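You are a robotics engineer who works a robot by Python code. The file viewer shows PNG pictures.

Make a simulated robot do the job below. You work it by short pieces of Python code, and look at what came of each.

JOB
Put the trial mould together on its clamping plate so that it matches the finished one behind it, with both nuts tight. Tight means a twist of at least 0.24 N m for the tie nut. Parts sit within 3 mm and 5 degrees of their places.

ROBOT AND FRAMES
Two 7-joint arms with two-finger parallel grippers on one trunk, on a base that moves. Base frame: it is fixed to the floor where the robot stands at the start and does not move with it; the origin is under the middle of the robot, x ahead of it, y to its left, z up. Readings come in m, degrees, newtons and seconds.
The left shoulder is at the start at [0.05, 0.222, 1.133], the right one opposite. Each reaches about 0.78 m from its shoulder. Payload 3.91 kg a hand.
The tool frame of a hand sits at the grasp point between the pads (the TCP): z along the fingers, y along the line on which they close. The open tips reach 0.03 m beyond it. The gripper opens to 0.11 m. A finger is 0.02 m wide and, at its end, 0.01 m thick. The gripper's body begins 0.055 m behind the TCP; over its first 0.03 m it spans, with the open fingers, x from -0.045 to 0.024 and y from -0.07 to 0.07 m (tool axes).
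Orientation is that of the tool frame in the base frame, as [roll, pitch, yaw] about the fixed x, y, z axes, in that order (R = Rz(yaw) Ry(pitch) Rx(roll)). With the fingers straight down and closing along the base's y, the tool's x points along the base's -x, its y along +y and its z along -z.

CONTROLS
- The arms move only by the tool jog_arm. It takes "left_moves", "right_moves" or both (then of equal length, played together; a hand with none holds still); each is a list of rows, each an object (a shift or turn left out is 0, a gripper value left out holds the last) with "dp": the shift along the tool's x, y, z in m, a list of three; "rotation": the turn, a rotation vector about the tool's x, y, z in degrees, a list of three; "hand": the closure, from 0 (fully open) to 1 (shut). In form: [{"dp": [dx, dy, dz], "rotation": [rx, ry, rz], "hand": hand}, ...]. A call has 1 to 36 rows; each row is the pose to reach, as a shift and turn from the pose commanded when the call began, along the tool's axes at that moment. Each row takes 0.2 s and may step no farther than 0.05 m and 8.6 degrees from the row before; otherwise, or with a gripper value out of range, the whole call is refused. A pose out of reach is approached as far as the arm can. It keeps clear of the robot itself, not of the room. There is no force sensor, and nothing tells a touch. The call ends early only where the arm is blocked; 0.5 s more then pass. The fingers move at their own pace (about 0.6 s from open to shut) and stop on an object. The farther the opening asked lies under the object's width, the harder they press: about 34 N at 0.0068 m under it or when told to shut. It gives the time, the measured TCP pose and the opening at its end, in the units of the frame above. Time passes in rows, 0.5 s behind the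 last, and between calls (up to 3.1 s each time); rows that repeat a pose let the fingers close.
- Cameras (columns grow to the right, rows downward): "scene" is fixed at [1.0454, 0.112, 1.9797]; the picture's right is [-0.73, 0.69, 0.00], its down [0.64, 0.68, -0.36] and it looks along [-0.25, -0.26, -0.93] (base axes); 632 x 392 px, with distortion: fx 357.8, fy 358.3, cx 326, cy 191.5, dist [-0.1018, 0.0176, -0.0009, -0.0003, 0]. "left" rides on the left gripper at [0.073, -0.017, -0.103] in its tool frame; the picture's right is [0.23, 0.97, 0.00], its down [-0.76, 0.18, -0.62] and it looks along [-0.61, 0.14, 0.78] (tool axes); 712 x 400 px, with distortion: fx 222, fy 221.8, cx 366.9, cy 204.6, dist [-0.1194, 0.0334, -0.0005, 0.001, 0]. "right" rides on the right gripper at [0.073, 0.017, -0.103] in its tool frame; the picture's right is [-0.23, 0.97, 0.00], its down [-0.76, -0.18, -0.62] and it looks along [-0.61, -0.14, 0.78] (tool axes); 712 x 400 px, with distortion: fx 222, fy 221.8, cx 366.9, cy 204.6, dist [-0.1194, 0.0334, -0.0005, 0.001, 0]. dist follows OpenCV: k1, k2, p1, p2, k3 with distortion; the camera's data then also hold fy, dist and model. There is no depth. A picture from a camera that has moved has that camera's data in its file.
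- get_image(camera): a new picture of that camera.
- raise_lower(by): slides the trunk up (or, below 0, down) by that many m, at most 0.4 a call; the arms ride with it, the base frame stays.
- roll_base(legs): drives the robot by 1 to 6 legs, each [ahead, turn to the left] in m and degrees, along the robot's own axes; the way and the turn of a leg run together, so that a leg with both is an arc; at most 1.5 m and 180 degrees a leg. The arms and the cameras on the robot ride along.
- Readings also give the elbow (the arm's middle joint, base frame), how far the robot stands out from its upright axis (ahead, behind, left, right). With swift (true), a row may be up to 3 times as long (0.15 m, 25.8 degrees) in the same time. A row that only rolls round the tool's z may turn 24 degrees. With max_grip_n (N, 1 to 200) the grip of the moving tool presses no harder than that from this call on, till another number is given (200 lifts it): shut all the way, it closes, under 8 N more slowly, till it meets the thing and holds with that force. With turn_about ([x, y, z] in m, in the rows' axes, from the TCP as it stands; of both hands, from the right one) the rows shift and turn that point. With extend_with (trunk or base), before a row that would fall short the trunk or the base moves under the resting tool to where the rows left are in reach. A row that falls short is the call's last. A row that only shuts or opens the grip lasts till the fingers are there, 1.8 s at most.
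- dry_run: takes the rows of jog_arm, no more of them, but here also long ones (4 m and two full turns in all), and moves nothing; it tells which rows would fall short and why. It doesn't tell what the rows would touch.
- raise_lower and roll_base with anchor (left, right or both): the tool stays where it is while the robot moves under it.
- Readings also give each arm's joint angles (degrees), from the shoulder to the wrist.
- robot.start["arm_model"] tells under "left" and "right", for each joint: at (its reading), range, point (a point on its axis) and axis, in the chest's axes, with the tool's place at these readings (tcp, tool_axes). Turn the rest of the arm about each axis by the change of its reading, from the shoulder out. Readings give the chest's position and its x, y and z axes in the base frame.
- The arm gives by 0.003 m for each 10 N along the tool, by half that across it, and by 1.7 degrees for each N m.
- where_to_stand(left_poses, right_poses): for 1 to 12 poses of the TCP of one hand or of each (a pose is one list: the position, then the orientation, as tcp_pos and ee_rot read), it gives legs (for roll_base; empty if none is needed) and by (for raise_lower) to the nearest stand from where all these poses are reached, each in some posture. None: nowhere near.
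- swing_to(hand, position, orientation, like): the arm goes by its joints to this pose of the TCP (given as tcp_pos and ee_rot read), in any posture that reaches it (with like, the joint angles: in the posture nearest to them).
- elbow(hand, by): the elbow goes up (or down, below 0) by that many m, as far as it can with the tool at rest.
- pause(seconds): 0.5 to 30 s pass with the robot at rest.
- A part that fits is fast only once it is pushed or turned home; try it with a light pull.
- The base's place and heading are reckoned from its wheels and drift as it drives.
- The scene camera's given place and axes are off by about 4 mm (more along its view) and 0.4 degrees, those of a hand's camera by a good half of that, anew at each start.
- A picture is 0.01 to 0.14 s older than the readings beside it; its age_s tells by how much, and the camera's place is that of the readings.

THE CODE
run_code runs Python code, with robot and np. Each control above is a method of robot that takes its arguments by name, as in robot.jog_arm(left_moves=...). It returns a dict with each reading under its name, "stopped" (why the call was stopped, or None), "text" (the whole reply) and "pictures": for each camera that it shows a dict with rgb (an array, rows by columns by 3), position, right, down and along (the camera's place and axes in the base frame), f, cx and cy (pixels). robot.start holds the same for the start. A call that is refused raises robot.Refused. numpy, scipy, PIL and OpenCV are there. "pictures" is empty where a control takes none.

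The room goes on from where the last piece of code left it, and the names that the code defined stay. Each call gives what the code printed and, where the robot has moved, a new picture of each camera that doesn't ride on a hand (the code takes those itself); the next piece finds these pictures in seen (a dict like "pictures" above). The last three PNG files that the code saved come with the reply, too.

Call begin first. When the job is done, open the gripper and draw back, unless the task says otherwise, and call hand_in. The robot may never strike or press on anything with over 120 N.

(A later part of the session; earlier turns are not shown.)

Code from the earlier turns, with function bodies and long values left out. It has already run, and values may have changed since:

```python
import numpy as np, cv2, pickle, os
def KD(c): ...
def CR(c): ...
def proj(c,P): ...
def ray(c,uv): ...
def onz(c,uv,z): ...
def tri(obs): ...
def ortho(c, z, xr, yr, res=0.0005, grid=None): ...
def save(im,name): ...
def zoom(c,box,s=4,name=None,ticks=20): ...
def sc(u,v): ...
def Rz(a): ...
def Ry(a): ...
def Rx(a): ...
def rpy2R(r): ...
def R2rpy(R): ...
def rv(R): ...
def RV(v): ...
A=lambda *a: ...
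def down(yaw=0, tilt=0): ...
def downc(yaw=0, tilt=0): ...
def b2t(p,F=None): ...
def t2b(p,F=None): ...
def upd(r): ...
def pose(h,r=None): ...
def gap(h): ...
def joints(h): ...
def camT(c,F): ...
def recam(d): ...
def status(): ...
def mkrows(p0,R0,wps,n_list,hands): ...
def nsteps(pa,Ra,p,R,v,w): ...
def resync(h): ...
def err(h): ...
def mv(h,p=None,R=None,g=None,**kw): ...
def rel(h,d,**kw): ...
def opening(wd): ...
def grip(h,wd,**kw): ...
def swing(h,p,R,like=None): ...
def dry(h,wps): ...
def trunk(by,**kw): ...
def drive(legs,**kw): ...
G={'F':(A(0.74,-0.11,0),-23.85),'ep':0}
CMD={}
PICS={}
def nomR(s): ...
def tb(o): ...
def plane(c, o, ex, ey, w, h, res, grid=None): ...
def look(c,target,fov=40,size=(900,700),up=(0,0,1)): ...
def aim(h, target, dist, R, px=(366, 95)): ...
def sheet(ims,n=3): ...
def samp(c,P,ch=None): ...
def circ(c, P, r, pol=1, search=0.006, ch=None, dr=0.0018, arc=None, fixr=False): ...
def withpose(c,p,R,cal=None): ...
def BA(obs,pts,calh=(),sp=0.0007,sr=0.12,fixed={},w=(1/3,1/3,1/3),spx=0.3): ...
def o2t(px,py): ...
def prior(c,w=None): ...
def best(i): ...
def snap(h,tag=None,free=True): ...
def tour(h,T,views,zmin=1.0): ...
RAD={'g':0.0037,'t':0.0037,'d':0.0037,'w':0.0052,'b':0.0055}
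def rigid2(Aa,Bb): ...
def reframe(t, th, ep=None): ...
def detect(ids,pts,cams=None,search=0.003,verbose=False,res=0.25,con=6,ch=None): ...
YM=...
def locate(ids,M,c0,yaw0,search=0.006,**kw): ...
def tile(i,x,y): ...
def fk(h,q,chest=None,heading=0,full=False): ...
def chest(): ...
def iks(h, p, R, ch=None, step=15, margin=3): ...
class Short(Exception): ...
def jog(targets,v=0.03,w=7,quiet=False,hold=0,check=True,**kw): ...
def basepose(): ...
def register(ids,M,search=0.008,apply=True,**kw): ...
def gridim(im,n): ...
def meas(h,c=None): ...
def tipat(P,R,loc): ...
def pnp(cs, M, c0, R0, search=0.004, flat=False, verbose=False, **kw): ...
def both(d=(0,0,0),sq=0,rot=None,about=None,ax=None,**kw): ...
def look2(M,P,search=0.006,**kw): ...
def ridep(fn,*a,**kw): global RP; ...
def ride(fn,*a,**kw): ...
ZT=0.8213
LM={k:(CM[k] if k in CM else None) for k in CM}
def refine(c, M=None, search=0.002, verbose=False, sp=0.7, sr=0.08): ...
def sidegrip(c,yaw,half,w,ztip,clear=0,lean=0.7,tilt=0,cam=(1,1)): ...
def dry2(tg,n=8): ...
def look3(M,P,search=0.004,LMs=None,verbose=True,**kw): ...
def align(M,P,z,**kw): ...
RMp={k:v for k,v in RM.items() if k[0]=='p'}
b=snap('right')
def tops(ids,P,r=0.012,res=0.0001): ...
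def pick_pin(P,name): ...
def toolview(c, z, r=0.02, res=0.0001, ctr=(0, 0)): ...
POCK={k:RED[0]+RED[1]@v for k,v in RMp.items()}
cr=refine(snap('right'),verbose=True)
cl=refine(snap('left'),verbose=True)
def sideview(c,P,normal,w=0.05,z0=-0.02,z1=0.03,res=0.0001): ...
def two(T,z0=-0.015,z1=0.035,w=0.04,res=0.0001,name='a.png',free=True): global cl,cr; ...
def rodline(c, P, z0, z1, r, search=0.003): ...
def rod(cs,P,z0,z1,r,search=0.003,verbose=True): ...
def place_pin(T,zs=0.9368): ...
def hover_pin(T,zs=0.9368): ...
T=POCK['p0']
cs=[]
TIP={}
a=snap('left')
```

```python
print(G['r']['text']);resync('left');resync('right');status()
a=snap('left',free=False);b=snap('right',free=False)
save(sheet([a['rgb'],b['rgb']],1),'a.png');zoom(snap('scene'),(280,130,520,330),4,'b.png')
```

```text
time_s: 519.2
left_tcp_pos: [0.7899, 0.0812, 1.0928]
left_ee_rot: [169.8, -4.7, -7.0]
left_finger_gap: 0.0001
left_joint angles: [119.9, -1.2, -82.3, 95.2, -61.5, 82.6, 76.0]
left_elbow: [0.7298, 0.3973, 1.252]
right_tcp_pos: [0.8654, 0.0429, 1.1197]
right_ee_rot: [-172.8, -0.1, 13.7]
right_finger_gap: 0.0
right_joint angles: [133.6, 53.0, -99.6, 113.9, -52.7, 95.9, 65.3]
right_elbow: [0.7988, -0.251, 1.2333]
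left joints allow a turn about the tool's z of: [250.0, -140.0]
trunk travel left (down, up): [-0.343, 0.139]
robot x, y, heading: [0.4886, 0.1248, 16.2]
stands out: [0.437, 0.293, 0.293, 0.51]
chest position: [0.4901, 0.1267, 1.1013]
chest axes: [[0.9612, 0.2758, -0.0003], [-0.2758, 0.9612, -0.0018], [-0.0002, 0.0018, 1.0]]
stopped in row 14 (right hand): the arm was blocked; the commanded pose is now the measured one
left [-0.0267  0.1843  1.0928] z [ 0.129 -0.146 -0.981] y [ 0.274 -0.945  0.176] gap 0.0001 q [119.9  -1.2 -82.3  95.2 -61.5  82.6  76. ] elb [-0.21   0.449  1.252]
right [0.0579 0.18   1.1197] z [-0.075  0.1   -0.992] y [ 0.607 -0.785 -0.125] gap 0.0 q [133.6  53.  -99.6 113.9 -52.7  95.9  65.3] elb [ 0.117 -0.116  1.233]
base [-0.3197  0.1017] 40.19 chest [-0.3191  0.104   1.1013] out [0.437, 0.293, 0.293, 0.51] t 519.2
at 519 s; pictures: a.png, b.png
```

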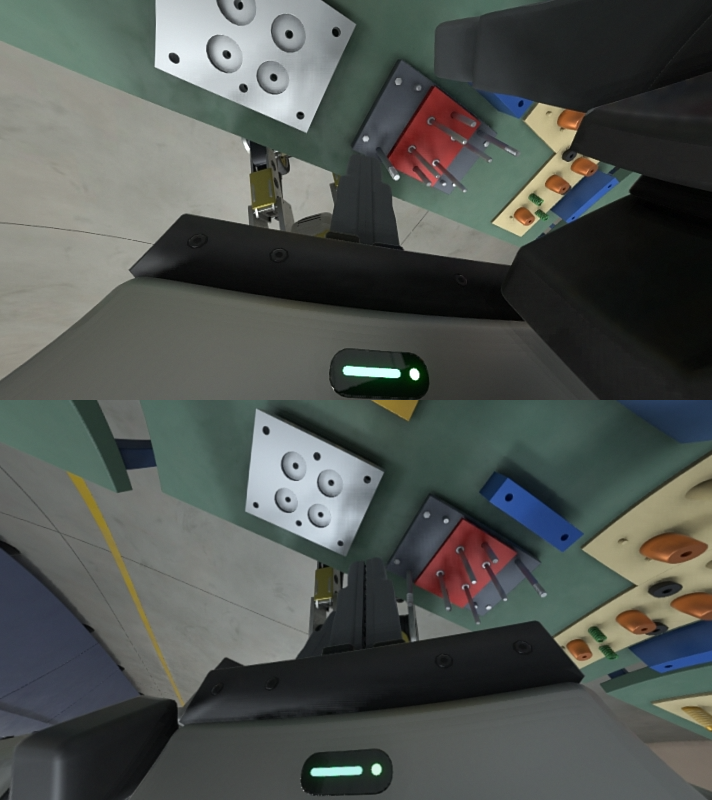

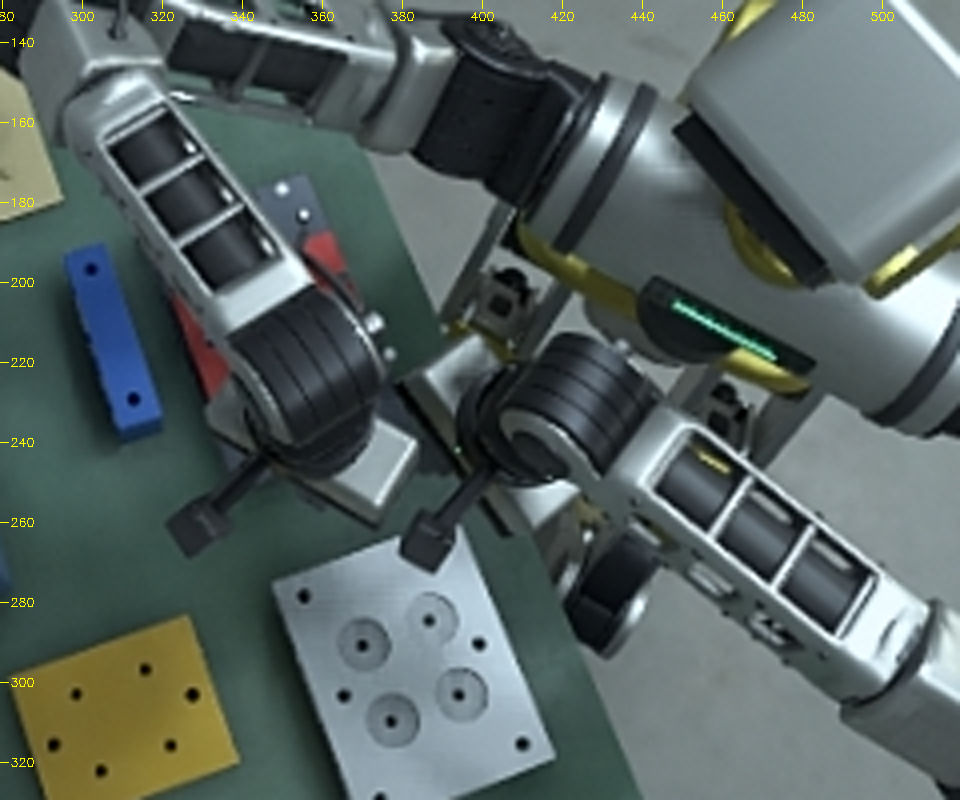

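```python
rel('left',(-0.03,0.04,0),v=0.01)
mv('left',A(-0.13,0.40,1.12),downc(40),v=0.02)
mv('right',A(0.06,0.16,1.12),downc(40))
def boxpts(x,y,z,s=0.008):
    g=[np.linspace(a,b,max(2,int((b-a)/s)+1)) for a,b in(x,y,z)]
    P=np.stack(np.meshgrid(*g,indexing='ij'),-1).reshape(-1,3)
    on=np.zeros(len(P),bool)
    for k,(a,b) in enumerate((x,y,z)): on|=np.isclose(P[:,k],a)|np.isclose(P[:,k],b)
    return P[on]
def handboxes(h,w):
    s=1 if h=='right' else -1
    B=[((-0.024,0.024),(-0.057,0.057),(-0.10,-0.05)),((-0.045,-0.024),(-0.022,0.022),(-0.10,-0.055)),((-0.037,0.037),(-0.037,0.037),(-0.225,-0.10)),
       ((0.06,0.095),(s*0.017-0.02,s*0.017+0.02),(-0.137,-0.098)),((0.03,0.06),(s*0.01-0.01,s*0.01+0.01),(-0.135,-0.115))]
    for k in(1,-1):
        B+=[((-0.0105,0.0105),tuple(sorted((k*w/2,k*(w/2+0.010)))),(0,0.03)),((-0.011,0.011),tuple(sorted((k*w/2,k*(w/2+0.015)))),(-0.06,0))]
    return B
def boxdist(P,B):
    return min(np.linalg.norm(np.maximum(0,np.maximum(A(b)[:,0]-P,P-A(b)[:,1])),axis=1).min() for b in B)
def handpts(h,w): return np.vstack([boxpts(*b) for b in handboxes(h,w)])
def handgap(PL,PR,wl,wr):
    P=(handpts('left',wl)@PL[1].T+PL[0]-PR[0])@PR[1]
    return boxdist(P,handboxes('right',wr))
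_jog4=jog
def jog(targets,mingap=0.012,**kw):
    if any(t[0] is not None or t[1] is not None for t in targets.values()):
        def at(h,f):
            p0,R0=CMD[h]
            if h not in targets: return p0,R0
            p,Rr,_=targets[h];p=p0 if p is None else A(p);Rr=R0 if Rr is None else Rr
            return p0+(p-p0)*f,R0@RV(rv(R0.T@Rr)*f)
        W={h:max(gap(h),0.11*(1-targets[h][2]) if h in targets and targets[h][2] is not None else 0) for h in CMD}
        gs=[handgap(at('left',f),at('right',f),W['left'],W['right']) for f in np.linspace(0,1,15)]
        if min(gs[1:])<min(mingap,gs[0]-0.001): raise Short('hands too close: %s'%np.round(gs,3))
    return _jog4(targets,**kw)
_drive=drive
def drive(legs,**kw):
    r=_drive(legs,**kw)
    if r['stopped']: raise Short(r['stopped'])
    return r
drive([[0,-40]]);status()
```

```text
left at [-0.0522  0.2257  1.0956] err mm [4.5 1.4 2.8] deg [ 2.6  2.  -2.3] gap 0.0001 elb z 1.25
left at [-0.1182  0.4026  1.1334] err mm [11.8  2.6 13.4] deg [ 2.8  2.3 -2.3] gap 0.0001 elb z 1.26
right at [0.0625 0.1584 1.1194] err mm [ 2.5 -1.6 -0.6] deg [-2.  -1.3  0.3] gap 0.0 elb z 1.24
left [0.0287 0.1994 1.1339] z [ 0.005  0.064 -0.998] y [-0.051 -0.997 -0.065] gap 0.0001 q [127.   31.  -90.1 103.9 -55.3 103.6  73.6] elb [-0.052  0.459  1.262]
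right [ 0.0081 -0.1026  1.1191] z [-0.004 -0.04  -0.999] y [-0.007 -0.999  0.04 ] gap 0.0 q [ 135.4   51.  -100.4  115.2  -54.4  102.9   64.7] elb [-0.127 -0.343  1.242]
base [-0.3162  0.1013] -0.81 chest [-0.3188  0.1011  1.102 ] out [0.446, 0.293, 0.414, 0.505] t 527.4
at 527 s; pictures: scene
```

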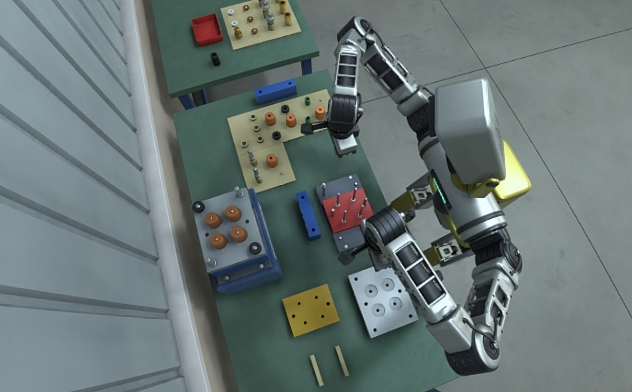

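```python
drive([[0.025,0.7]])
mv('left',A(0.02,0.16,1.08),downc(0));a=snap('left',free=False)
mv('right',A(-0.02,-0.06,1.08),downc(0));b=snap('right',free=False)
register([a['id'],b['id']],LM,0.012,verbose=True)
print(basepose())
def unbias(h,M=None):
    c=refine(snap(h,free=False),M);d=c['p']-CMD[h][0];r=rv(c['R']@CMD[h][1].T)
    print('unbias',h,(d*1e3).round(1),r.round(2));CMD[h]=(CMD[h][0]+0.7*d,RV(0.7*r)@CMD[h][1]);return c
a=unbias('left');b=unbias('right')
save(sheet([ortho(c,0.953,(-0.05,0.05),(-0.05,0.05),0.0002) for c in (a,b)],2),'a.png')
for k,P in TIP.items():
    f=circ(b,P,0.0028,-1,0.002,dr=0.001);print(k,f and ((f['P']-P)*1e3).round(2))
```

```text
left at [0.0185 0.1598 1.0786] err mm [-1.5 -0.2 -1.4] deg [-0.1  0.2  0.2] gap 0.0001 elb z 1.25
right at [-0.0206 -0.0596  1.0796] err mm [-0.6  0.4 -0.4] deg [-0.1  0.1 -0.2] gap 0.0 elb z 1.24
237  gF r3.7 gN r3.1 tF r3.9 tN r3.3 dF r3.6 w1 r5.1 w3 r5.1 w4 r5.1 b1 r5.4 b2 r5.4
238  gF r3.9 gN r3.4 tF r3.6 tN r4.0 dF r4.0 dN r3.6 w1 r5.3 w2 r5.2 w3 r5.0 w4 r5.2
237  gF r3.7 gN r3.8 tF r3.9 tN r4.0 dF r3.6 w1 r5.1 w3 r5.1 w4 r5.1 b1 r5.4 b2 r5.4
238  gF r3.9 gN r3.4 tF r3.6 tN r4.0 dF r4.0 dN r3.6 w1 r5.3 w2 r5.2 w3 r5.0 w4 r5.2
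237  gF r3.7 gN r3.8 tF r3.9 tN r4.0 dF r3.6 w1 r5.1 w3 r5.1 w4 r5.1 b1 r5.4 b2 r5.4
238  gF r3.9 gN r3.4 tN r4.0 dF r4.0 dN r3.6 w1 r5.3 w2 r5.2 w3 r5.0 w4 r5.2
register [ 0.0009 -0.001 ] yaw -0.20 n 19 / 19 res 0.62
(array([-0.2949,  0.1019]), np.float64(-0.007818497398503155))
unbias left [-0.4  0.3 -0.4] [-0.09  0.19  0.16]
unbias right [-1.   0.8  0.4] [-0.09  0.1  -0.23]
p0 [-0.28  0.1   0.  ]
p1 [-0.04 -0.19  0.  ]
p2 [-0.13  0.06  0.  ]
p3 [-0.03 -0.04  0.  ]
at 531 s; pictures: scene, a.png
```

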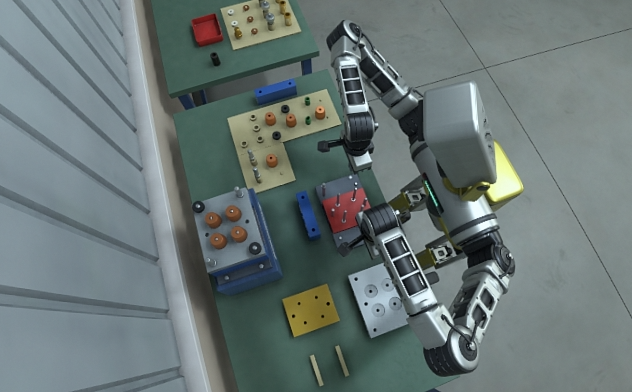

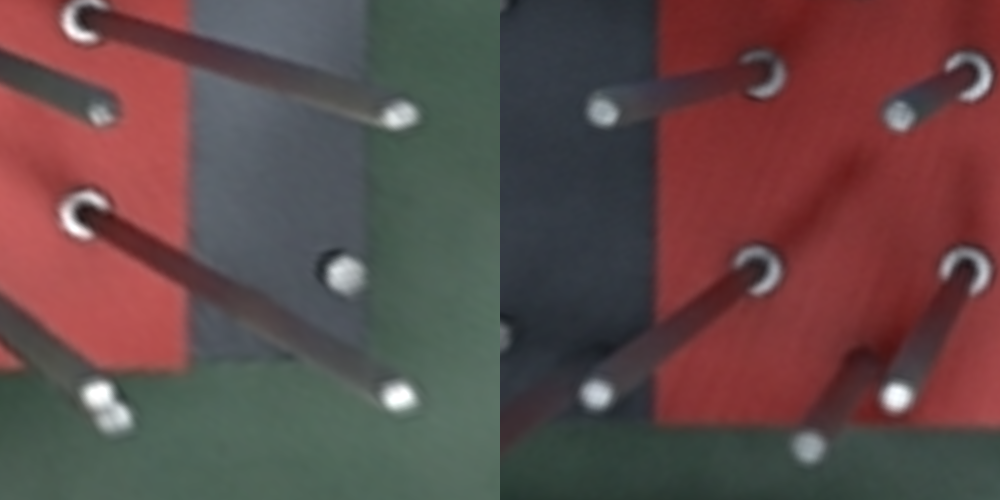

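```python
mv('left',A(0.18,0.36,1.06),downc(0));a=snap('left')
mv('right',A(0.08,0.19,1.08),downc(0));mv('right',A(0.17,0.20,1.04),downc(0));b=snap('right')
YP=pnp([a,b],YM,(0.2204,0.26,0.8438),np.eye(3),0.005,verbose=True)
status()
save(sheet([a['rgb'],b['rgb']],1),'a.png')
save(np.hstack([ortho(b,ZT,(0.15,0.40),(0.05,0.36),0.0005,grid=0.025),ortho(b,0.961,(0.15,0.40),(0.05,0.36),0.0005,grid=0.025)]),'b.png')
```

```text
left at [0.18   0.3619 1.0586] err mm [-0.   1.9 -1.4] deg [-0.2 -0.1 -0. ] gap 0.0001 elb z 1.19
right at [0.0801 0.1896 1.0815] err mm [ 0.1 -0.4  1.5] deg [-0.1  0.2  0.1] gap 0.0 elb z 1.27
right at [0.1687 0.2006 1.0395] err mm [-1.3  0.6 -0.5] deg [-0.1  0.4  0.1] gap 0.0 elb z 1.22
pnp [0.2193 0.2605 0.845 ] rpy [0.31 0.02 0.08] ['h0', 'h1', 'e0', 'e1', 'e2', 'e3', 'h0', 'h1', 'e0', 'e1', 'e2', 'e3'] px 0.28
left [0.1802 0.3617 1.0587] z [ 0.003 -0.003 -1.   ] y [-0.    -1.     0.003] gap 0.0001 q [114.6  47.  -98.   87.4 -73.8 100.6  40.3] elb [-0.05   0.53   1.191]
right [0.1687 0.2006 1.0395] z [-0.007 -0.002 -1.   ] y [ 0.002 -1.     0.002] gap 0.0 q [ 115.2  -10.3 -104.4   54.8  -58.8   90.    62. ] elb [ 0.019 -0.045  1.216]
base [-0.292   0.1009] -0.01 chest [-0.295   0.1019  1.1023] out [0.576, 0.293, 0.492, 0.293] t 536.7
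at 537 s; pictures: scene, a.png, b.png
```

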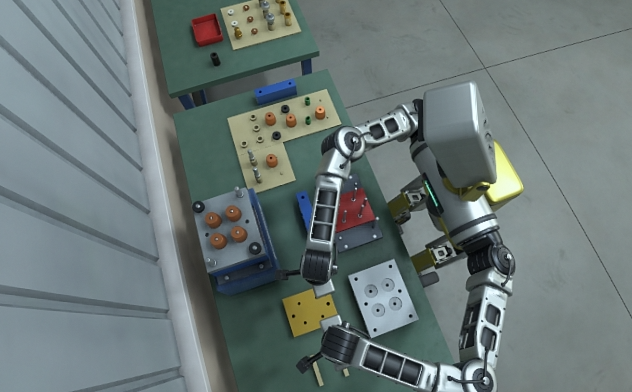

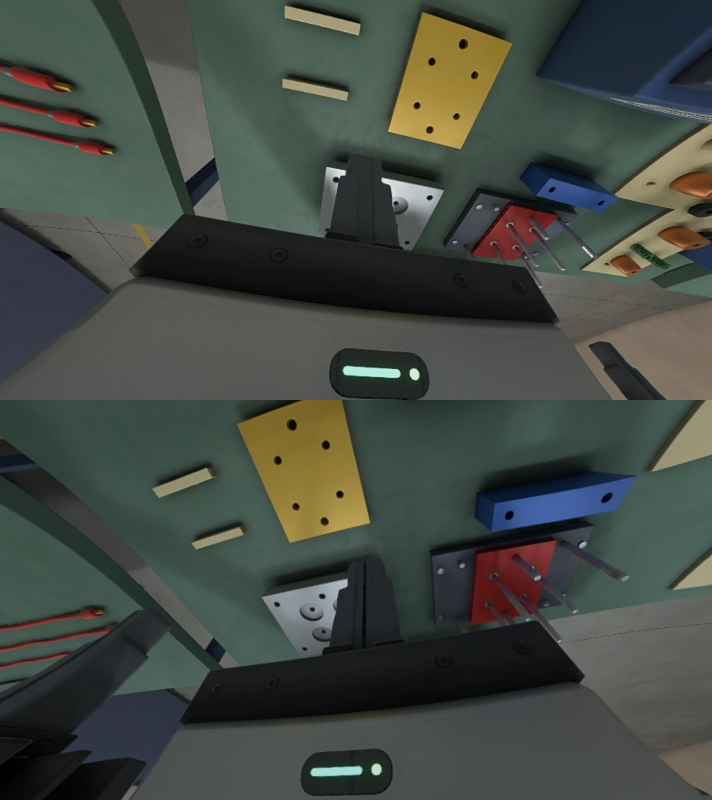

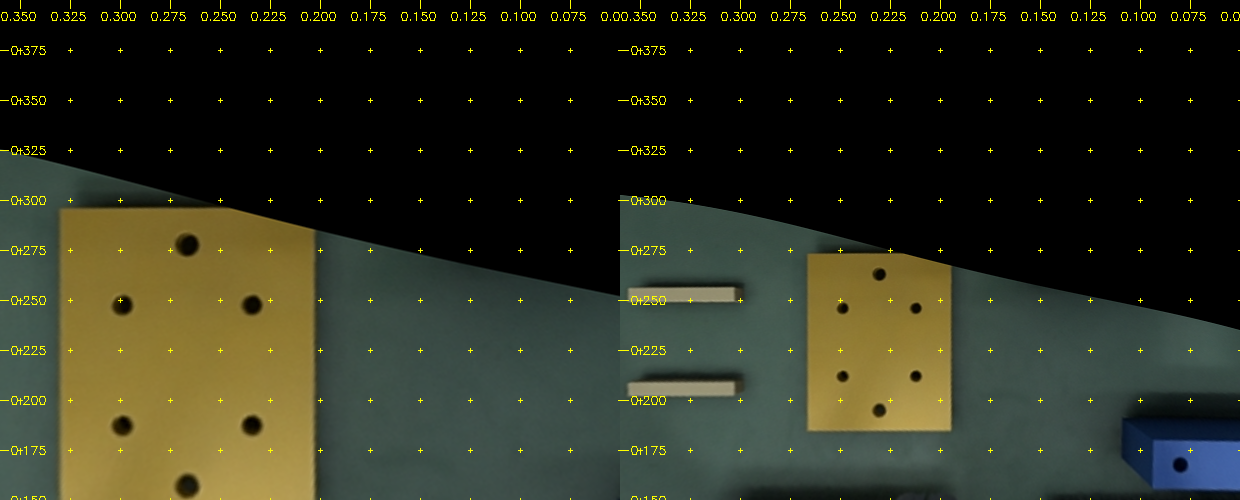

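```python
print(onz(a,[(537,76)],ZT), onz(a,[(286,6),(360,24),(283,80),(348,90)],ZT+0.012))
OBS={'ped':((0.268,0.46),(-0.137,0.137),(0.8,0.968)),'mclamp':((0.28,0.445),(-0.123,0.123),(0.8,0.99)),'master':((0.28,0.445),(-0.10,0.10),(0.8,1.13))}
def envgap(h,P,w):
    Q=handpts(h,w)@P[1].T+P[0];return {k:round(float(boxdist(Q,[b])),4) for k,b in OBS.items()}
YP=(A(0.2195,0.2603,0.8438),np.eye(3))
tg=sidegrip(YP[0],0,0.059,0.0,0.8345,0.005)
print(envgap('right',tg['right'],0),handgap(tg['left'],tg['right'],0,0))
jog(sidegrip(YP[0],0,0.059,0.0,0.97,0.012),v=0.02)
jog(sidegrip(YP[0],0,0.059,0.0,0.865,0.006),v=0.012);status()
look2(YM,YP)
save(sheet([PICS['lastleft']['rgb'],PICS['lastright']['rgb']],1),'a.png')
```

```text
[[0.2708 0.13   0.8213]] [[0.2635 0.4735 0.8333]
 [0.2642 0.3856 0.8333]
 [0.1814 0.4739 0.8333]
 [0.1866 0.3854 0.8333]]
{'ped': 0.0117, 'mclamp': 0.0254, 'master': 0.0464} 0.03396188464623615
left at [0.2199 0.3413 0.9989] err mm [ 0.4  0.6 -1. ] deg [ 0.1 -0.2 -0.1] gap 0.0001 elb z 1.17
right at [0.2175 0.1803 1.0006] err mm [-2.   0.4  0.7] deg [-0.3  0.  -0. ] gap 0.0 elb z 1.19
left at [0.221  0.3353 0.8955] err mm [1.5 0.6 0.6] deg [ 0.1 -0.2 -0.1] gap 0.0001 elb z 1.13
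right at [0.2184 0.1869 0.8955] err mm [-1.1  1.   0.6] deg [ 0.1 -0.2  0.1] gap 0.0 elb z 1.13
left [0.221  0.3353 0.8955] z [ 0.003 -0.01  -1.   ] y [-0.002 -1.     0.01 ] gap 0.0001 q [  97.3   41.1 -104.3   82.8  -82.9   80.7   40.1] elb [-0.011  0.506  1.126]
right [0.2184 0.1869 0.8955] z [ 0.003  0.014 -1.   ] y [ 0.002 -1.    -0.014] gap 0.0 q [  98.3  -12.  -112.2   47.2  -67.1   77.8   55.4] elb [ 0.041 -0.039  1.134]
base [-0.292   0.1009] -0.01 chest [-0.2951  0.1022  1.0997] out [0.616, 0.293, 0.472, 0.293] t 540.2
left plate [0.2203 0.2608 0.8452] [ 0.1  -0.04  0.19] in tool [-0.0012  0.074   0.0511] defl [1.8 0.7 0.7] [ 0.1 -0.2 -0. ]
right plate [0.2197 0.2606 0.8456] [0.09 0.04 0.06] in tool [ 0.0011 -0.072   0.0515] defl [-1.1  1.9  1.1] [ 0.1 -0.2  0.1]
at 540 s; pictures: scene, a.png
```

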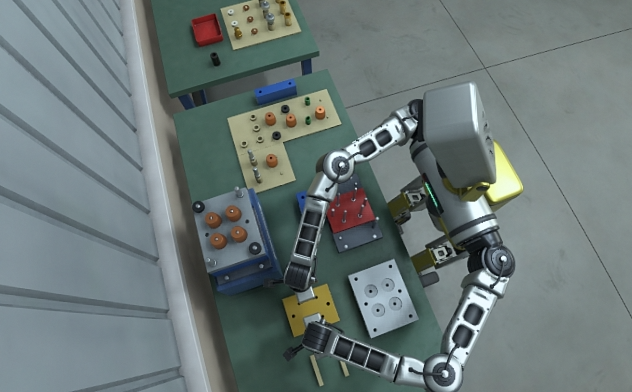

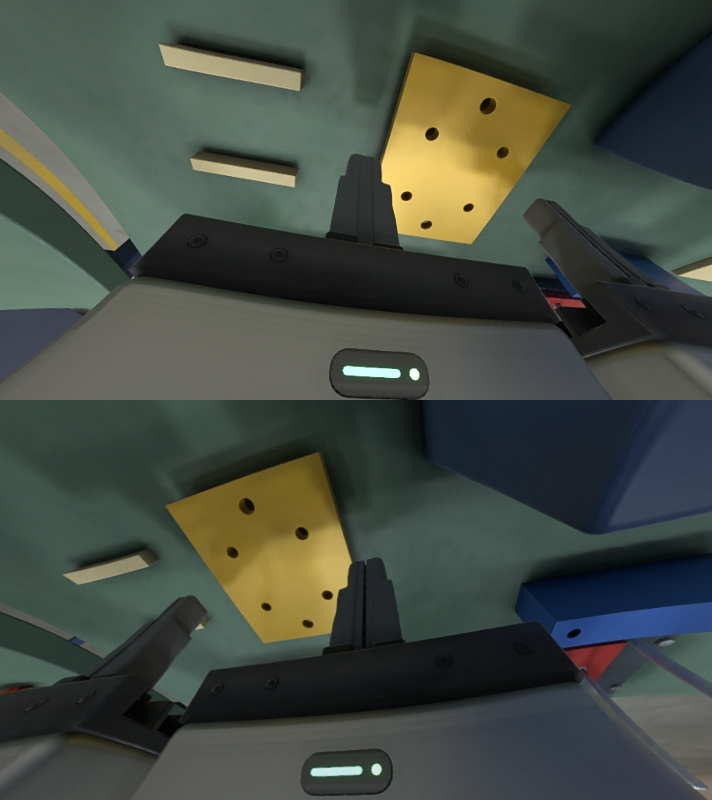

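```python
YP=(A(0.2197,0.2602,0.845),np.eye(3))
jog(sidegrip(YP[0],0,0.059,0.0,0.833,0.005),v=0.008)
both(sq=0.009,v=0.002,hold=1)
YP=look2(YM,YP)
both((0,0,0.007),v=0.002,hold=1)
YP=look2(YM,(YP[0]+A(0,0,0.005),YP[1]))
assert YP[0][2]>0.848
both((-0.008,0.028,0),v=0.004,quiet=True)
both((0,0,-0.007),v=0.002,hold=1)
YP=look2(YM,(YP[0]+A(-0.008,0.028,-0.005),YP[1]))
both(sq=-0.010,v=0.002,quiet=True)
both((0,0,0.035),v=0.01,quiet=True)
YP=look2(YM,YP)
save(sheet([PICS['lastleft']['rgb'],PICS['lastright']['rgb']],1),'a.png')
```

```text
left at [0.2219 0.3352 0.8626] err mm [ 2.2  1.7 -0.3] deg [ 0.1 -0.2 -0.1] gap 0.0001 elb z 1.11
right at [0.2184 0.1885 0.8639] err mm [-1.3  1.7  1. ] deg [ 0.2 -0.2  0.1] gap 0.0 elb z 1.12
left at [0.2209 0.3307 0.8632] err mm [1.2 6.2 0.3] deg [ 0.5 -0.1  0.1] gap 0.0001 elb z 1.11
right at [0.2194 0.1936 0.8645] err mm [-0.3 -2.3  1.6] deg [-0.5 -0.2 -0.1] gap 0.0 elb z 1.11
left plate [0.2204 0.263  0.8451] [-0.09 -0.14  0.55] in tool [-0.0018  0.0677  0.0189] defl [2.3 6.2 1. ] [ 0.5 -0.2  0.1]
right plate [0.2193 0.2621 0.8448] [ 0.08 -0.04  0.37] in tool [ 0.0001 -0.0683  0.0199] defl [-0.8 -2.1  1.6] [-0.5 -0.2 -0.1]
left at [0.221  0.3301 0.8682] err mm [ 1.3  5.6 -1.7] deg [ 0.7 -0.1  0.2] gap 0.0001 elb z 1.11
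right at [0.22   0.1931 0.8701] err mm [ 0.3 -2.8  0.2] deg [-0.7 -0.1 -0.1] gap 0.0 elb z 1.12
left plate [0.22   0.2627 0.8503] [-0.43 -0.03  0.91] in tool [-0.0015  0.0677  0.0185] defl [ 1.5  5.8 -1.1] [ 0.7 -0.1  0.2]
right plate [0.2204 0.2621 0.8501] [-0.26  0.03  0.73] in tool [-0.0002 -0.0683  0.02  ] defl [ 0.8 -2.   0.2] [-0.7 -0.1 -0.1]
left at [0.2128 0.3555 0.863 ] err mm [1.1 2.9 0.1] deg [ 0.7 -0.1  0.2] gap 0.0001 elb z 1.12
right at [0.2113 0.2211 0.8645] err mm [-0.4 -2.8  1.6] deg [-0.6 -0.1 -0.1] gap 0.0 elb z 1.11
left plate [0.2127 0.289  0.8442] [-0.09 -0.09  0.96] in tool [-0.0014  0.0676  0.0188] defl [2.2 4.  0.1] [ 0.7 -0.1  0.2]
right plate [0.212  0.2901 0.8451] [0.1  0.1  0.74] in tool [-0.0002 -0.0682  0.0197] defl [ 0.3 -1.9  1.8] [-0.6 -0.1 -0.2]
left plate [0.2125 0.2901 0.845 ] [-0.11 -0.19  0.61] in tool [-0.0013  0.0721  0.0551] defl [1.9 0.4 1.1] [-0.1 -0.3 -0.1]
right plate [0.2114 0.2895 0.8441] [0.19 0.07 0.66] in tool [ 0.0009 -0.0728  0.0563] defl [-1.2  2.   1.3] [ 0.2 -0.2  0.1]
at 550 s; pictures: scene, a.png
```

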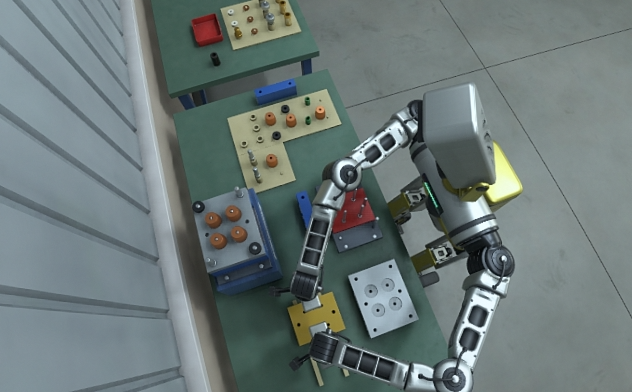

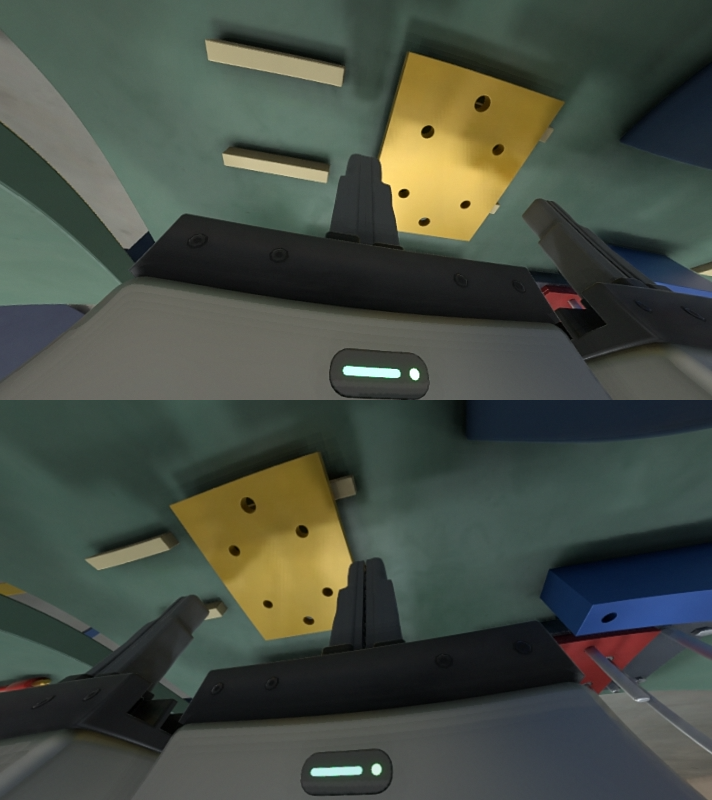

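```python
YP=(A(0.212,0.2898,0.8447),Rz(0.6))
tg=sidegrip(YP[0],0.6,0.059,0.07,0.868,0.005)
print(envgap('right',tg['right'],0.07))
jog(tg,v=0.01,quiet=True)
jog({h:(None,None,opening(0.07)) for h in CMD})
jog(sidegrip(YP[0]-A(0,0.001,0),0.6,0.059,0.07,0.8352,0.005),v=0.006)
both(sq=0.0098,v=0.002,hold=1)
YP=look2(YM,YP)
both((0,0,0.008),v=0.002,hold=1)
YP=look2(YM,(YP[0]+A(0,0,0.005),YP[1]))
save(sheet([PICS['lastleft']['rgb'],PICS['lastright']['rgb']],1),'a.png')
```

```text
{'ped': 0.0279, 'mclamp': 0.0216, 'master': 0.0435}
left at [0.2135 0.3982 0.897 ] err mm [ 2.6  0.1 -0.5] deg [-0.2 -0.2 -0.2] gap 0.07 elb z 1.13
right at [0.2114 0.1822 0.8986] err mm [-1.8  0.7  1.1] deg [ 0.  -0.3 -0. ] gap 0.0701 elb z 1.14
left at [0.2121 0.3978 0.8642] err mm [ 1.2  0.6 -0.5] deg [-0.2 -0.3 -0.2] gap 0.07 elb z 1.12
right at [0.2121 0.1819 0.8647] err mm [-1.   1.4  0. ] deg [ 0.  -0.3 -0. ] gap 0.0701 elb z 1.12
left at [0.211  0.3931 0.8654] err mm [0.  5.7 0.7] deg [ 0.6 -0.2 -0. ] gap 0.0682 elb z 1.12
right at [0.2124 0.1863 0.8647] err mm [-0.7 -4.   0. ] deg [-0.5 -0.2 -0.1] gap 0.0689 elb z 1.12
left plate [0.2118 0.2904 0.8445] [-0.07  0.02  0.66] in tool [-0.0014  0.1029  0.0211] defl [0.9 5.9 0.9] [ 0.7 -0.2  0.1]
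right plate [0.2121 0.2899 0.8447] [0.07 0.09 0.67] in tool [-0.0003 -0.103   0.021 ] defl [ 0.  -3.4  0.8] [-0.6 -0.2 -0.2]
left at [0.2136 0.393  0.8706] err mm [ 2.6  5.6 -2.1] deg [1.1 0.  0.1] gap 0.0683 elb z 1.12
right at [0.2137 0.1868 0.8716] err mm [ 0.6 -3.4 -1.1] deg [-1.1 -0.   0.2] gap 0.0688 elb z 1.13
left plate [0.2132 0.2908 0.8494] [-0.61  0.27  0.59] in tool [-0.0015  0.103   0.0203] defl [ 2.5  6.4 -2.3] [1.1 0.  0.1]
right plate [0.2133 0.2899 0.8503] [-0.53  0.18  0.49] in tool [ 0.0001 -0.1029  0.0211] defl [ 1.4 -3.1 -0.5] [-1.1 -0.1  0.1]
at 556 s; pictures: scene, a.png
```

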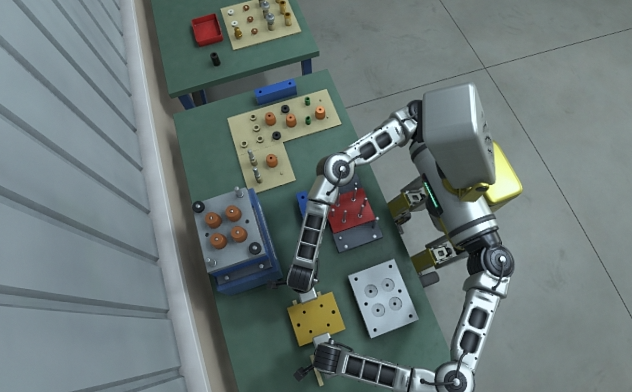

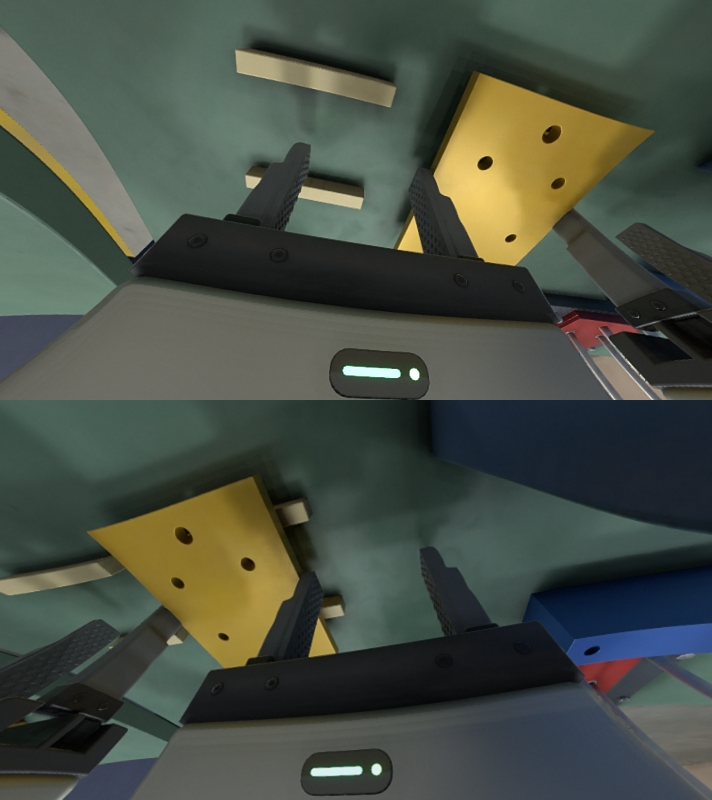

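```python
def carry(d,M,P,v=0.007,**kw):
    both(d,v=v,quiet=True);return look2(M,(P[0]+A(d),P[1]),**kw)
YP=carry((0,0,0.025),YM,YP,v=0.005)
YP=carry((-0.11,0,0.02),YM,YP)
YP=carry((0,0,0.985-YP[0][2]),YM,YP)
YP=carry((-0.04,-0.15,0),YM,YP);status()
```

```text
left plate [0.2122 0.29   0.8746] [-0.4   0.16  0.74] in tool [-0.0012  0.1031  0.0206] defl [ 1.4  5.7 -2.1] [ 0.9 -0.1 -0. ]
right plate [0.2122 0.2896 0.8751] [-0.22  0.22  0.72] in tool [-0.0001 -0.1031  0.021 ] defl [ 0.6 -3.6 -1. ] [-1.  -0.   0.2]
left plate [0.1019 0.2889 0.895 ] [-0.09  0.13  0.2 ] in tool [-0.0016  0.1029  0.0207] defl [ 1.5  4.3 -1.6] [ 0.9 -0.2 -0.1]
right plate [0.1016 0.2893 0.8949] [-0.16  0.22  0.25] in tool [ 0.0006 -0.1029  0.0205] defl [-0.5 -3.6 -1.3] [-1.3  0.1  0.3]
left plate [0.1012 0.2897 0.985 ] [-0.26  0.13  1.08] in tool [-0.0009  0.1028  0.0207] defl [ 0.   5.  -1.4] [ 1.1 -0.1 -0. ]
right plate [0.1009 0.2894 0.9846] [-0.04  0.19  1.1 ] in tool [-0.0003 -0.1026  0.0205] defl [-0.4 -3.3 -1.6] [-1.3 -0.   0.2]
left plate [0.0618 0.1389 0.9846] [-0.87  0.1   0.8 ] in tool [-0.001   0.1028  0.02  ] defl [ 1.   4.2 -2.3] [ 1.2 -0.2 -0.2]
right plate [0.0606 0.1389 0.9846] [-0.64  0.27  0.79] in tool [ 0.0001 -0.1028  0.0213] defl [-0.9 -3.9 -0.9] [-1.2  0.1  0.3]
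left [0.061  0.2411 1.006 ] z [ 0.003  0.007 -1.   ] y [ 0.007 -1.    -0.007] gap 0.0685 q [116.3  42.5 -99.7 118.9 -69.4  88.6  74.6] elb [-0.036  0.513  1.196]
right [0.061  0.0356 1.0067] z [-0.002 -0.009 -1.   ] y [ 0.016 -1.     0.009] gap 0.0684 q [ 125.2   26.6 -109.   112.6  -61.3   77.8   76.8] elb [-0.019 -0.237  1.251]
base [-0.292   0.1009] -0.01 chest [-0.2954  0.1028  1.0978] out [0.457, 0.293, 0.472, 0.402] t 568.5
at 569 s; pictures: scene
```

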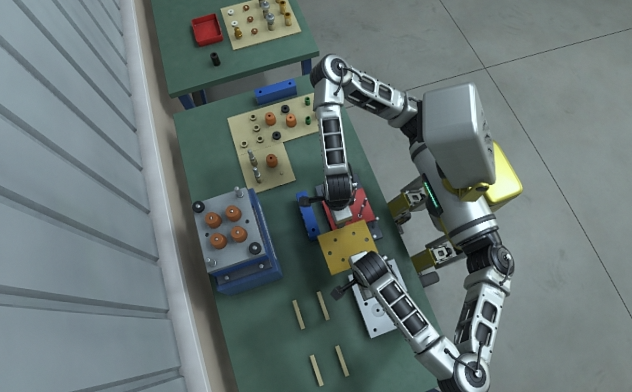

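```python
assert YP[0][2]>0.978
YP=carry((-YP[0][0],-YP[0][1],0),YM,YP);status()
tt,tth,e=rigid2([RMp[k] for k in TIP],[TIP[k] for k in TIP]);print('pin pattern',tt,tth,e)
def align(M,P,z,t=(0,0),yaw=0,gain=1.0,level=False,**kw):
    d=A((t[0]-P[0][0])*gain,(t[1]-P[0][1])*gain,z-P[0][2]);r=(A(0,0,yaw)-rv(P[1]))*gain*A(level,level,1)
    both(d,rot=r,about=P[0],v=0.003,quiet=True,hold=1)
    return look3(M,(P[0]+d,RV(r)@P[1]),**kw)
YP=look3(YM,YP)
YP=align(YM,YP,0.969,tt,tth)
save(sheet([PICS['lastleft']['rgb'],PICS['lastright']['rgb']],1),'a.png')
```

```text
left plate [0.0005 0.0025 0.9833] [-1.29  0.13  0.37] in tool [-0.0014  0.1027  0.0196] defl [ 1.3  6.4 -3.4] [ 1.5 -0.1 -0.2]
right plate [-0.0005  0.0024  0.9837] [-0.89  0.18  0.26] in tool [ 0.0006 -0.1027  0.0218] defl [-1.4 -1.5 -1.5] [-1.1  0.1  0.3]
left [0.001  0.104  1.0041] z [ 0.002  0.014 -1.   ] y [ 0.007 -1.    -0.014] gap 0.0682 q [117.6  15.8 -95.6 115.8 -64.9  81.6  96.8] elb [0.015 0.387 1.232]
right [ 0.0003 -0.101   1.0057] z [-0.002 -0.007 -1.   ] y [ 0.016 -1.     0.007] gap 0.0683 q [ 133.1   58.9 -113.4  134.4  -64.9   86.4   69.4] elb [-0.113 -0.366  1.209]
base [-0.292   0.1009] -0.01 chest [-0.2947  0.1021  1.0995] out [0.395, 0.293, 0.339, 0.533] t 573.3
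pin pattern [-0.0008  0.0003] -0.8312982744002242 [0.4972 0.369  0.3679 0.1162]
  left plate [-0.0002  0.0012  0.9837] [-1.33  0.14  0.3 ] in tool [-0.0014  0.1027  0.0196] defl [ 0.7  5.2 -3.1] [ 1.4 -0.1 -0.2]
  right plate [-0.0005  0.0015  0.9838] [-0.9   0.19  0.27] in tool [ 0.0006 -0.1027  0.0218] defl [-1.3 -2.4 -1.4] [-1.1  0.1  0.3]
pnp [-0.0003  0.0013  0.9839] rpy [-1.05  0.23  0.31] ['h0', 'e0', 'e1', 'e3', 'h0', 'e0', 'e1', 'e2'] px 0.35
  left plate [-0.0004 -0.      0.9695] [-0.82  0.29 -0.91] in tool [-0.0015  0.1027  0.0201] defl [ 1.2  5.  -2.1] [ 1.3 -0.  -0.1]
  right plate [-0.0006 -0.0004  0.9697] [-0.41  0.19 -0.87] in tool [ 0.0007 -0.1027  0.0214] defl [-1.  -3.3 -1.4] [-0.9  0.1  0.3]
pnp [-0.0005 -0.0001  0.9695] rpy [-0.52  0.33 -0.83] ['h0', 'e0', 'e1', 'e3', 'h0', 'e0', 'e1', 'e2'] px 0.48
at 575 s; pictures: scene, a.png
```

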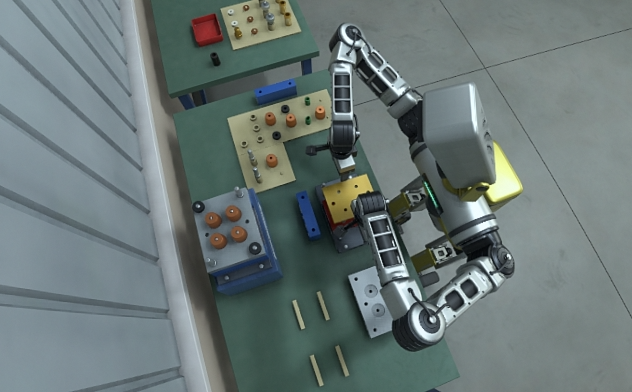

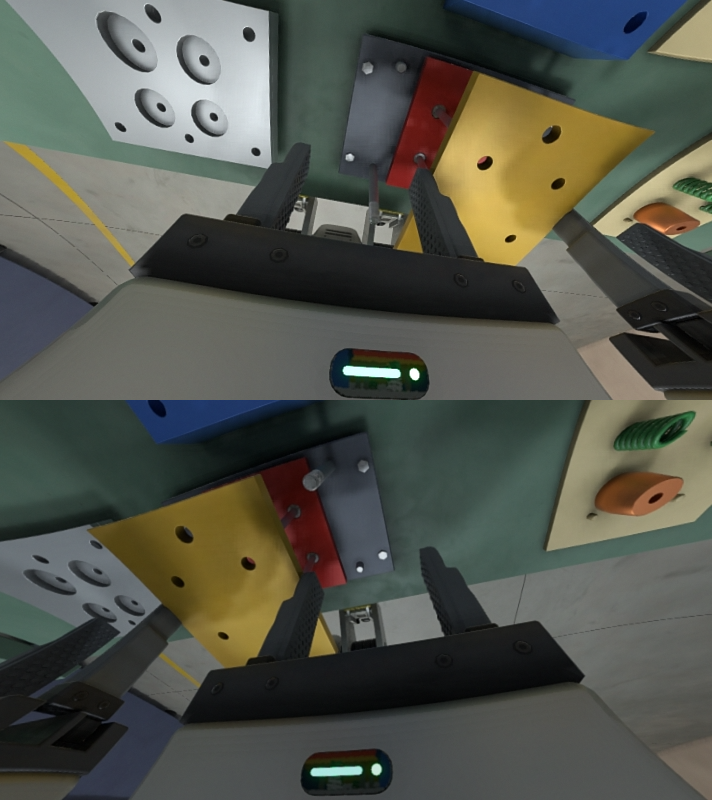

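```python
YP=align(YM,YP,0.965,tt,tth,gain=0.6,level=True)
e=np.abs([(YP[0]+YP[1]@RMp[k]-TIP[k])[:2] for k in TIP]).max();print('worst',e)
if e<0.001:
    both((0,0,-0.003),v=0.001,quiet=True,hold=1);YP=look3(YM,(YP[0]+A(0,0,-0.003),YP[1]))
    both((0,0,-0.003),v=0.001,quiet=True,hold=1);YP=look3(YM,(YP[0]+A(0,0,-0.003),YP[1]))
save(sheet([PICS['lastleft']['rgb'],PICS['lastright']['rgb']],1),'a.png')
```

```text
left plate [-0.0009  0.0003  0.9652] [-0.06  0.21 -0.05] in tool [-0.0008  0.1027  0.0203] defl [-0.1  5.  -1.4] [ 1.5  0.1 -0. ]
  right plate [-0.0013  0.0006  0.9653] [ 0.23  0.18 -0.08] in tool [-0.0001 -0.1026  0.0207] defl [-0.5 -2.4 -1.3] [-1.3  0.2  0.4]
pnp [-0.001   0.0004  0.9654] rpy [ 0.16  0.23 -0.03] ['h0', 'e0', 'e1', 'e3', 'h0', 'e0', 'e1', 'e2'] px 0.42
worst 0.0009425070858951473
  left plate [-0.0007  0.0001  0.9622] [-0.8   0.11 -0.43] in tool [-0.0011  0.1026  0.0196] defl [ 0.5  4.7 -2.4] [ 1.3  0.  -0. ]
  right plate [-0.001   0.0002  0.9621] [-0.48  0.13 -0.46] in tool [ 0.0003 -0.1028  0.0216] defl [-0.6 -3.  -0.5] [-1.3  0.2  0.4]
pnp [-0.0008  0.      0.9622] rpy [-0.63  0.18 -0.43] ['h0', 'e0', 'e1', 'e3', 'h0', 'e0', 'e1', 'e2'] px 0.30
  left plate [-0.001  -0.0004  0.9597] [-0.58  0.08 -0.13] in tool [-0.0009  0.1028  0.02  ] defl [-0.1  4.4 -1.4] [ 1.4  0.  -0. ]
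  right plate [-0.0013 -0.0002  0.9596] [-0.23  0.1  -0.15] in tool [-0.0001 -0.1028  0.0213] defl [-0.6 -3.5 -0.4] [-1.2  0.2  0.4]
pnp [-0.0011 -0.0005  0.9598] rpy [-0.41  0.14 -0.12] ['h0', 'e0', 'e1', 'e3', 'h0', 'e0', 'e1', 'e2'] px 0.29
at 578 s; pictures: scene, a.png
```

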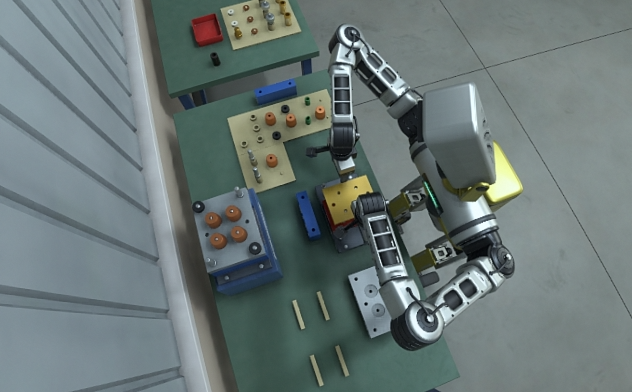

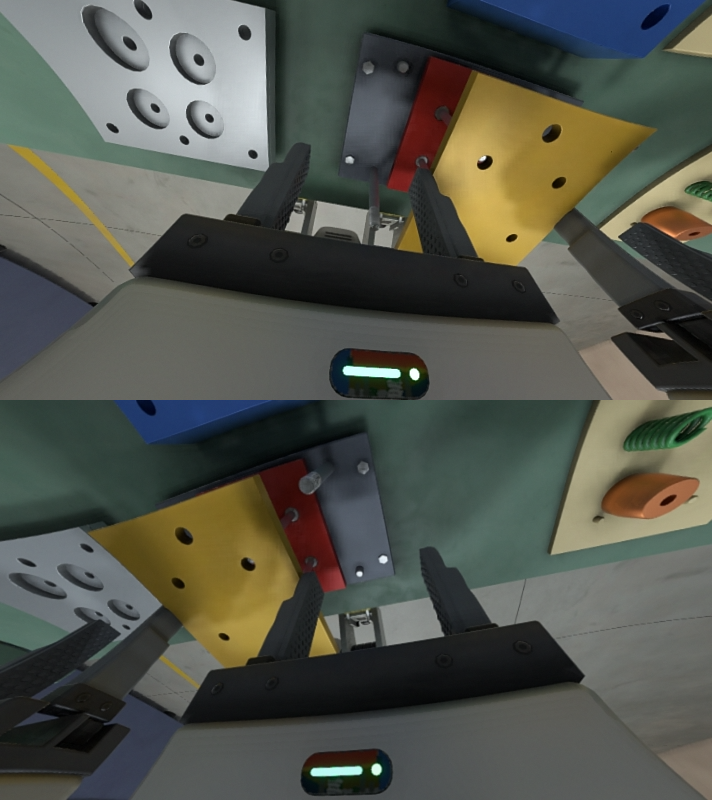

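```python
def hands():
    cs=[refine(snap(h,free=False)) for h in('left','right')]
    PICS['lastleft'],PICS['lastright']=cs
    m=(cs[0]['p']+cs[1]['p'])/2;d=cs[0]['p']-cs[1]['p']
    print('mid',m,'yaw %.2f roll %.2f'%(np.degrees(np.arctan2(-d[0],d[1])),np.degrees(np.arctan2(d[2],d[1]))),'defl',[((c['p']-CMD[c['h']][0])*1e3).round(1) for c in cs],[rv(c['R']@CMD[c['h']][1].T).round(1) for c in cs])
    return m,cs
m0,cs=hands();print(YP[0]-m0)
for k in range(2):
    both((0.0002,0.0002,-0.007),v=0.0015,quiet=True,hold=1);m,cs=hands()
save(sheet([PICS['lastleft']['rgb'],PICS['lastright']['rgb']],1),'a.png')
```

```text
mid [-0.0003 -0.0005  0.9814] yaw -0.67 roll 0.03 defl [array([-0.1,  4.4, -1.4]), array([-0.6, -3.5, -0.4])] [array([ 1.4,  0. , -0. ]), array([-1.2,  0.2,  0.4])]
[-0.0008  0.     -0.0216]
mid [-0.0005  0.0003  0.9736] yaw -0.74 roll -0.22 defl [array([-0.3,  5.2, -2.5]), array([-1.1, -3.1, -0.7])] [array([ 1.2,  0.1, -0. ]), array([-1.1,  0.2,  0.3])]
mid [ 0.0002 -0.      0.9675] yaw -0.80 roll 0.49 defl [array([ 0.3,  4.6, -0.4]), array([-0.6, -3.6, -1.1])] [array([1.2, 0. , 0. ]), array([-1.1,  0.2,  0.3])]
at 580 s; pictures: scene, a.png
```

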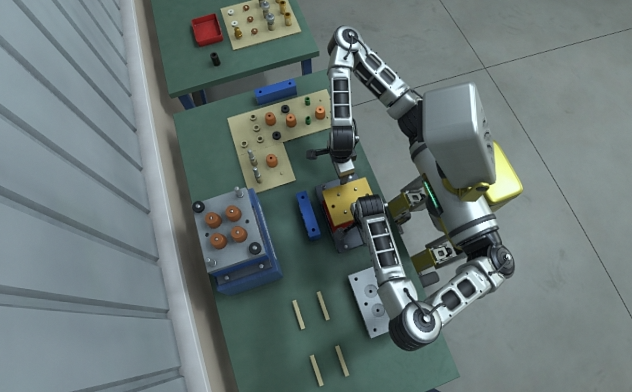

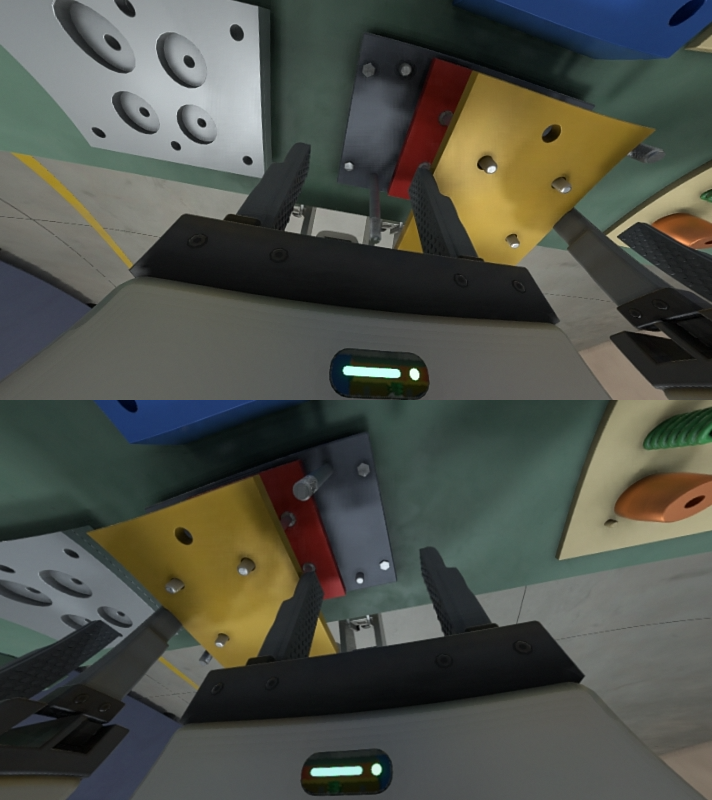

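```python
both((0.0002,0,-0.022),v=0.003,quiet=True,hold=1);m,cs=hands()
for k in range(3):
    both((0,0,-0.003),v=0.001,quiet=True,hold=1);m,cs=hands()
    if np.mean([(c['p']-CMD[c['h']][0])[2] for c in cs])>0.0003: print('load');break
save(sheet([PICS['lastleft']['rgb'],PICS['lastright']['rgb']],1),'a.png')
```

```text
mid [ 0.001  -0.0001  0.9453] yaw -1.04 roll -0.22 defl [array([ 1.3,  4.4, -1.9]), array([-0.5, -3.5, -0. ])] [array([1.3, 0.1, 0. ]), array([-1.3,  0.2,  0.3])]
mid [ 0.0011 -0.0001  0.9424] yaw -0.89 roll -0.23 defl [array([ 1.1,  4.3, -1.8]), array([-0.2, -3.4,  0.1])] [array([ 1.4,  0.1, -0.1]), array([-1.2,  0.2,  0.4])]
mid [0.0008 0.0001 0.9393] yaw -0.77 roll 0.11 defl [array([ 0.7,  4.6, -1.3]), array([-0.2, -3.4, -0.6])] [array([ 1.3,  0.2, -0. ]), array([-1.2,  0.2,  0.3])]
mid [0.0011 0.     0.9359] yaw -0.82 roll 0.09 defl [array([ 1.1,  4.5, -1.8]), array([ 0. , -3.4, -1. ])] [array([ 1.3,  0.1, -0. ]), array([-1.2,  0.2,  0.3])]
at 585 s; pictures: scene, a.png
```

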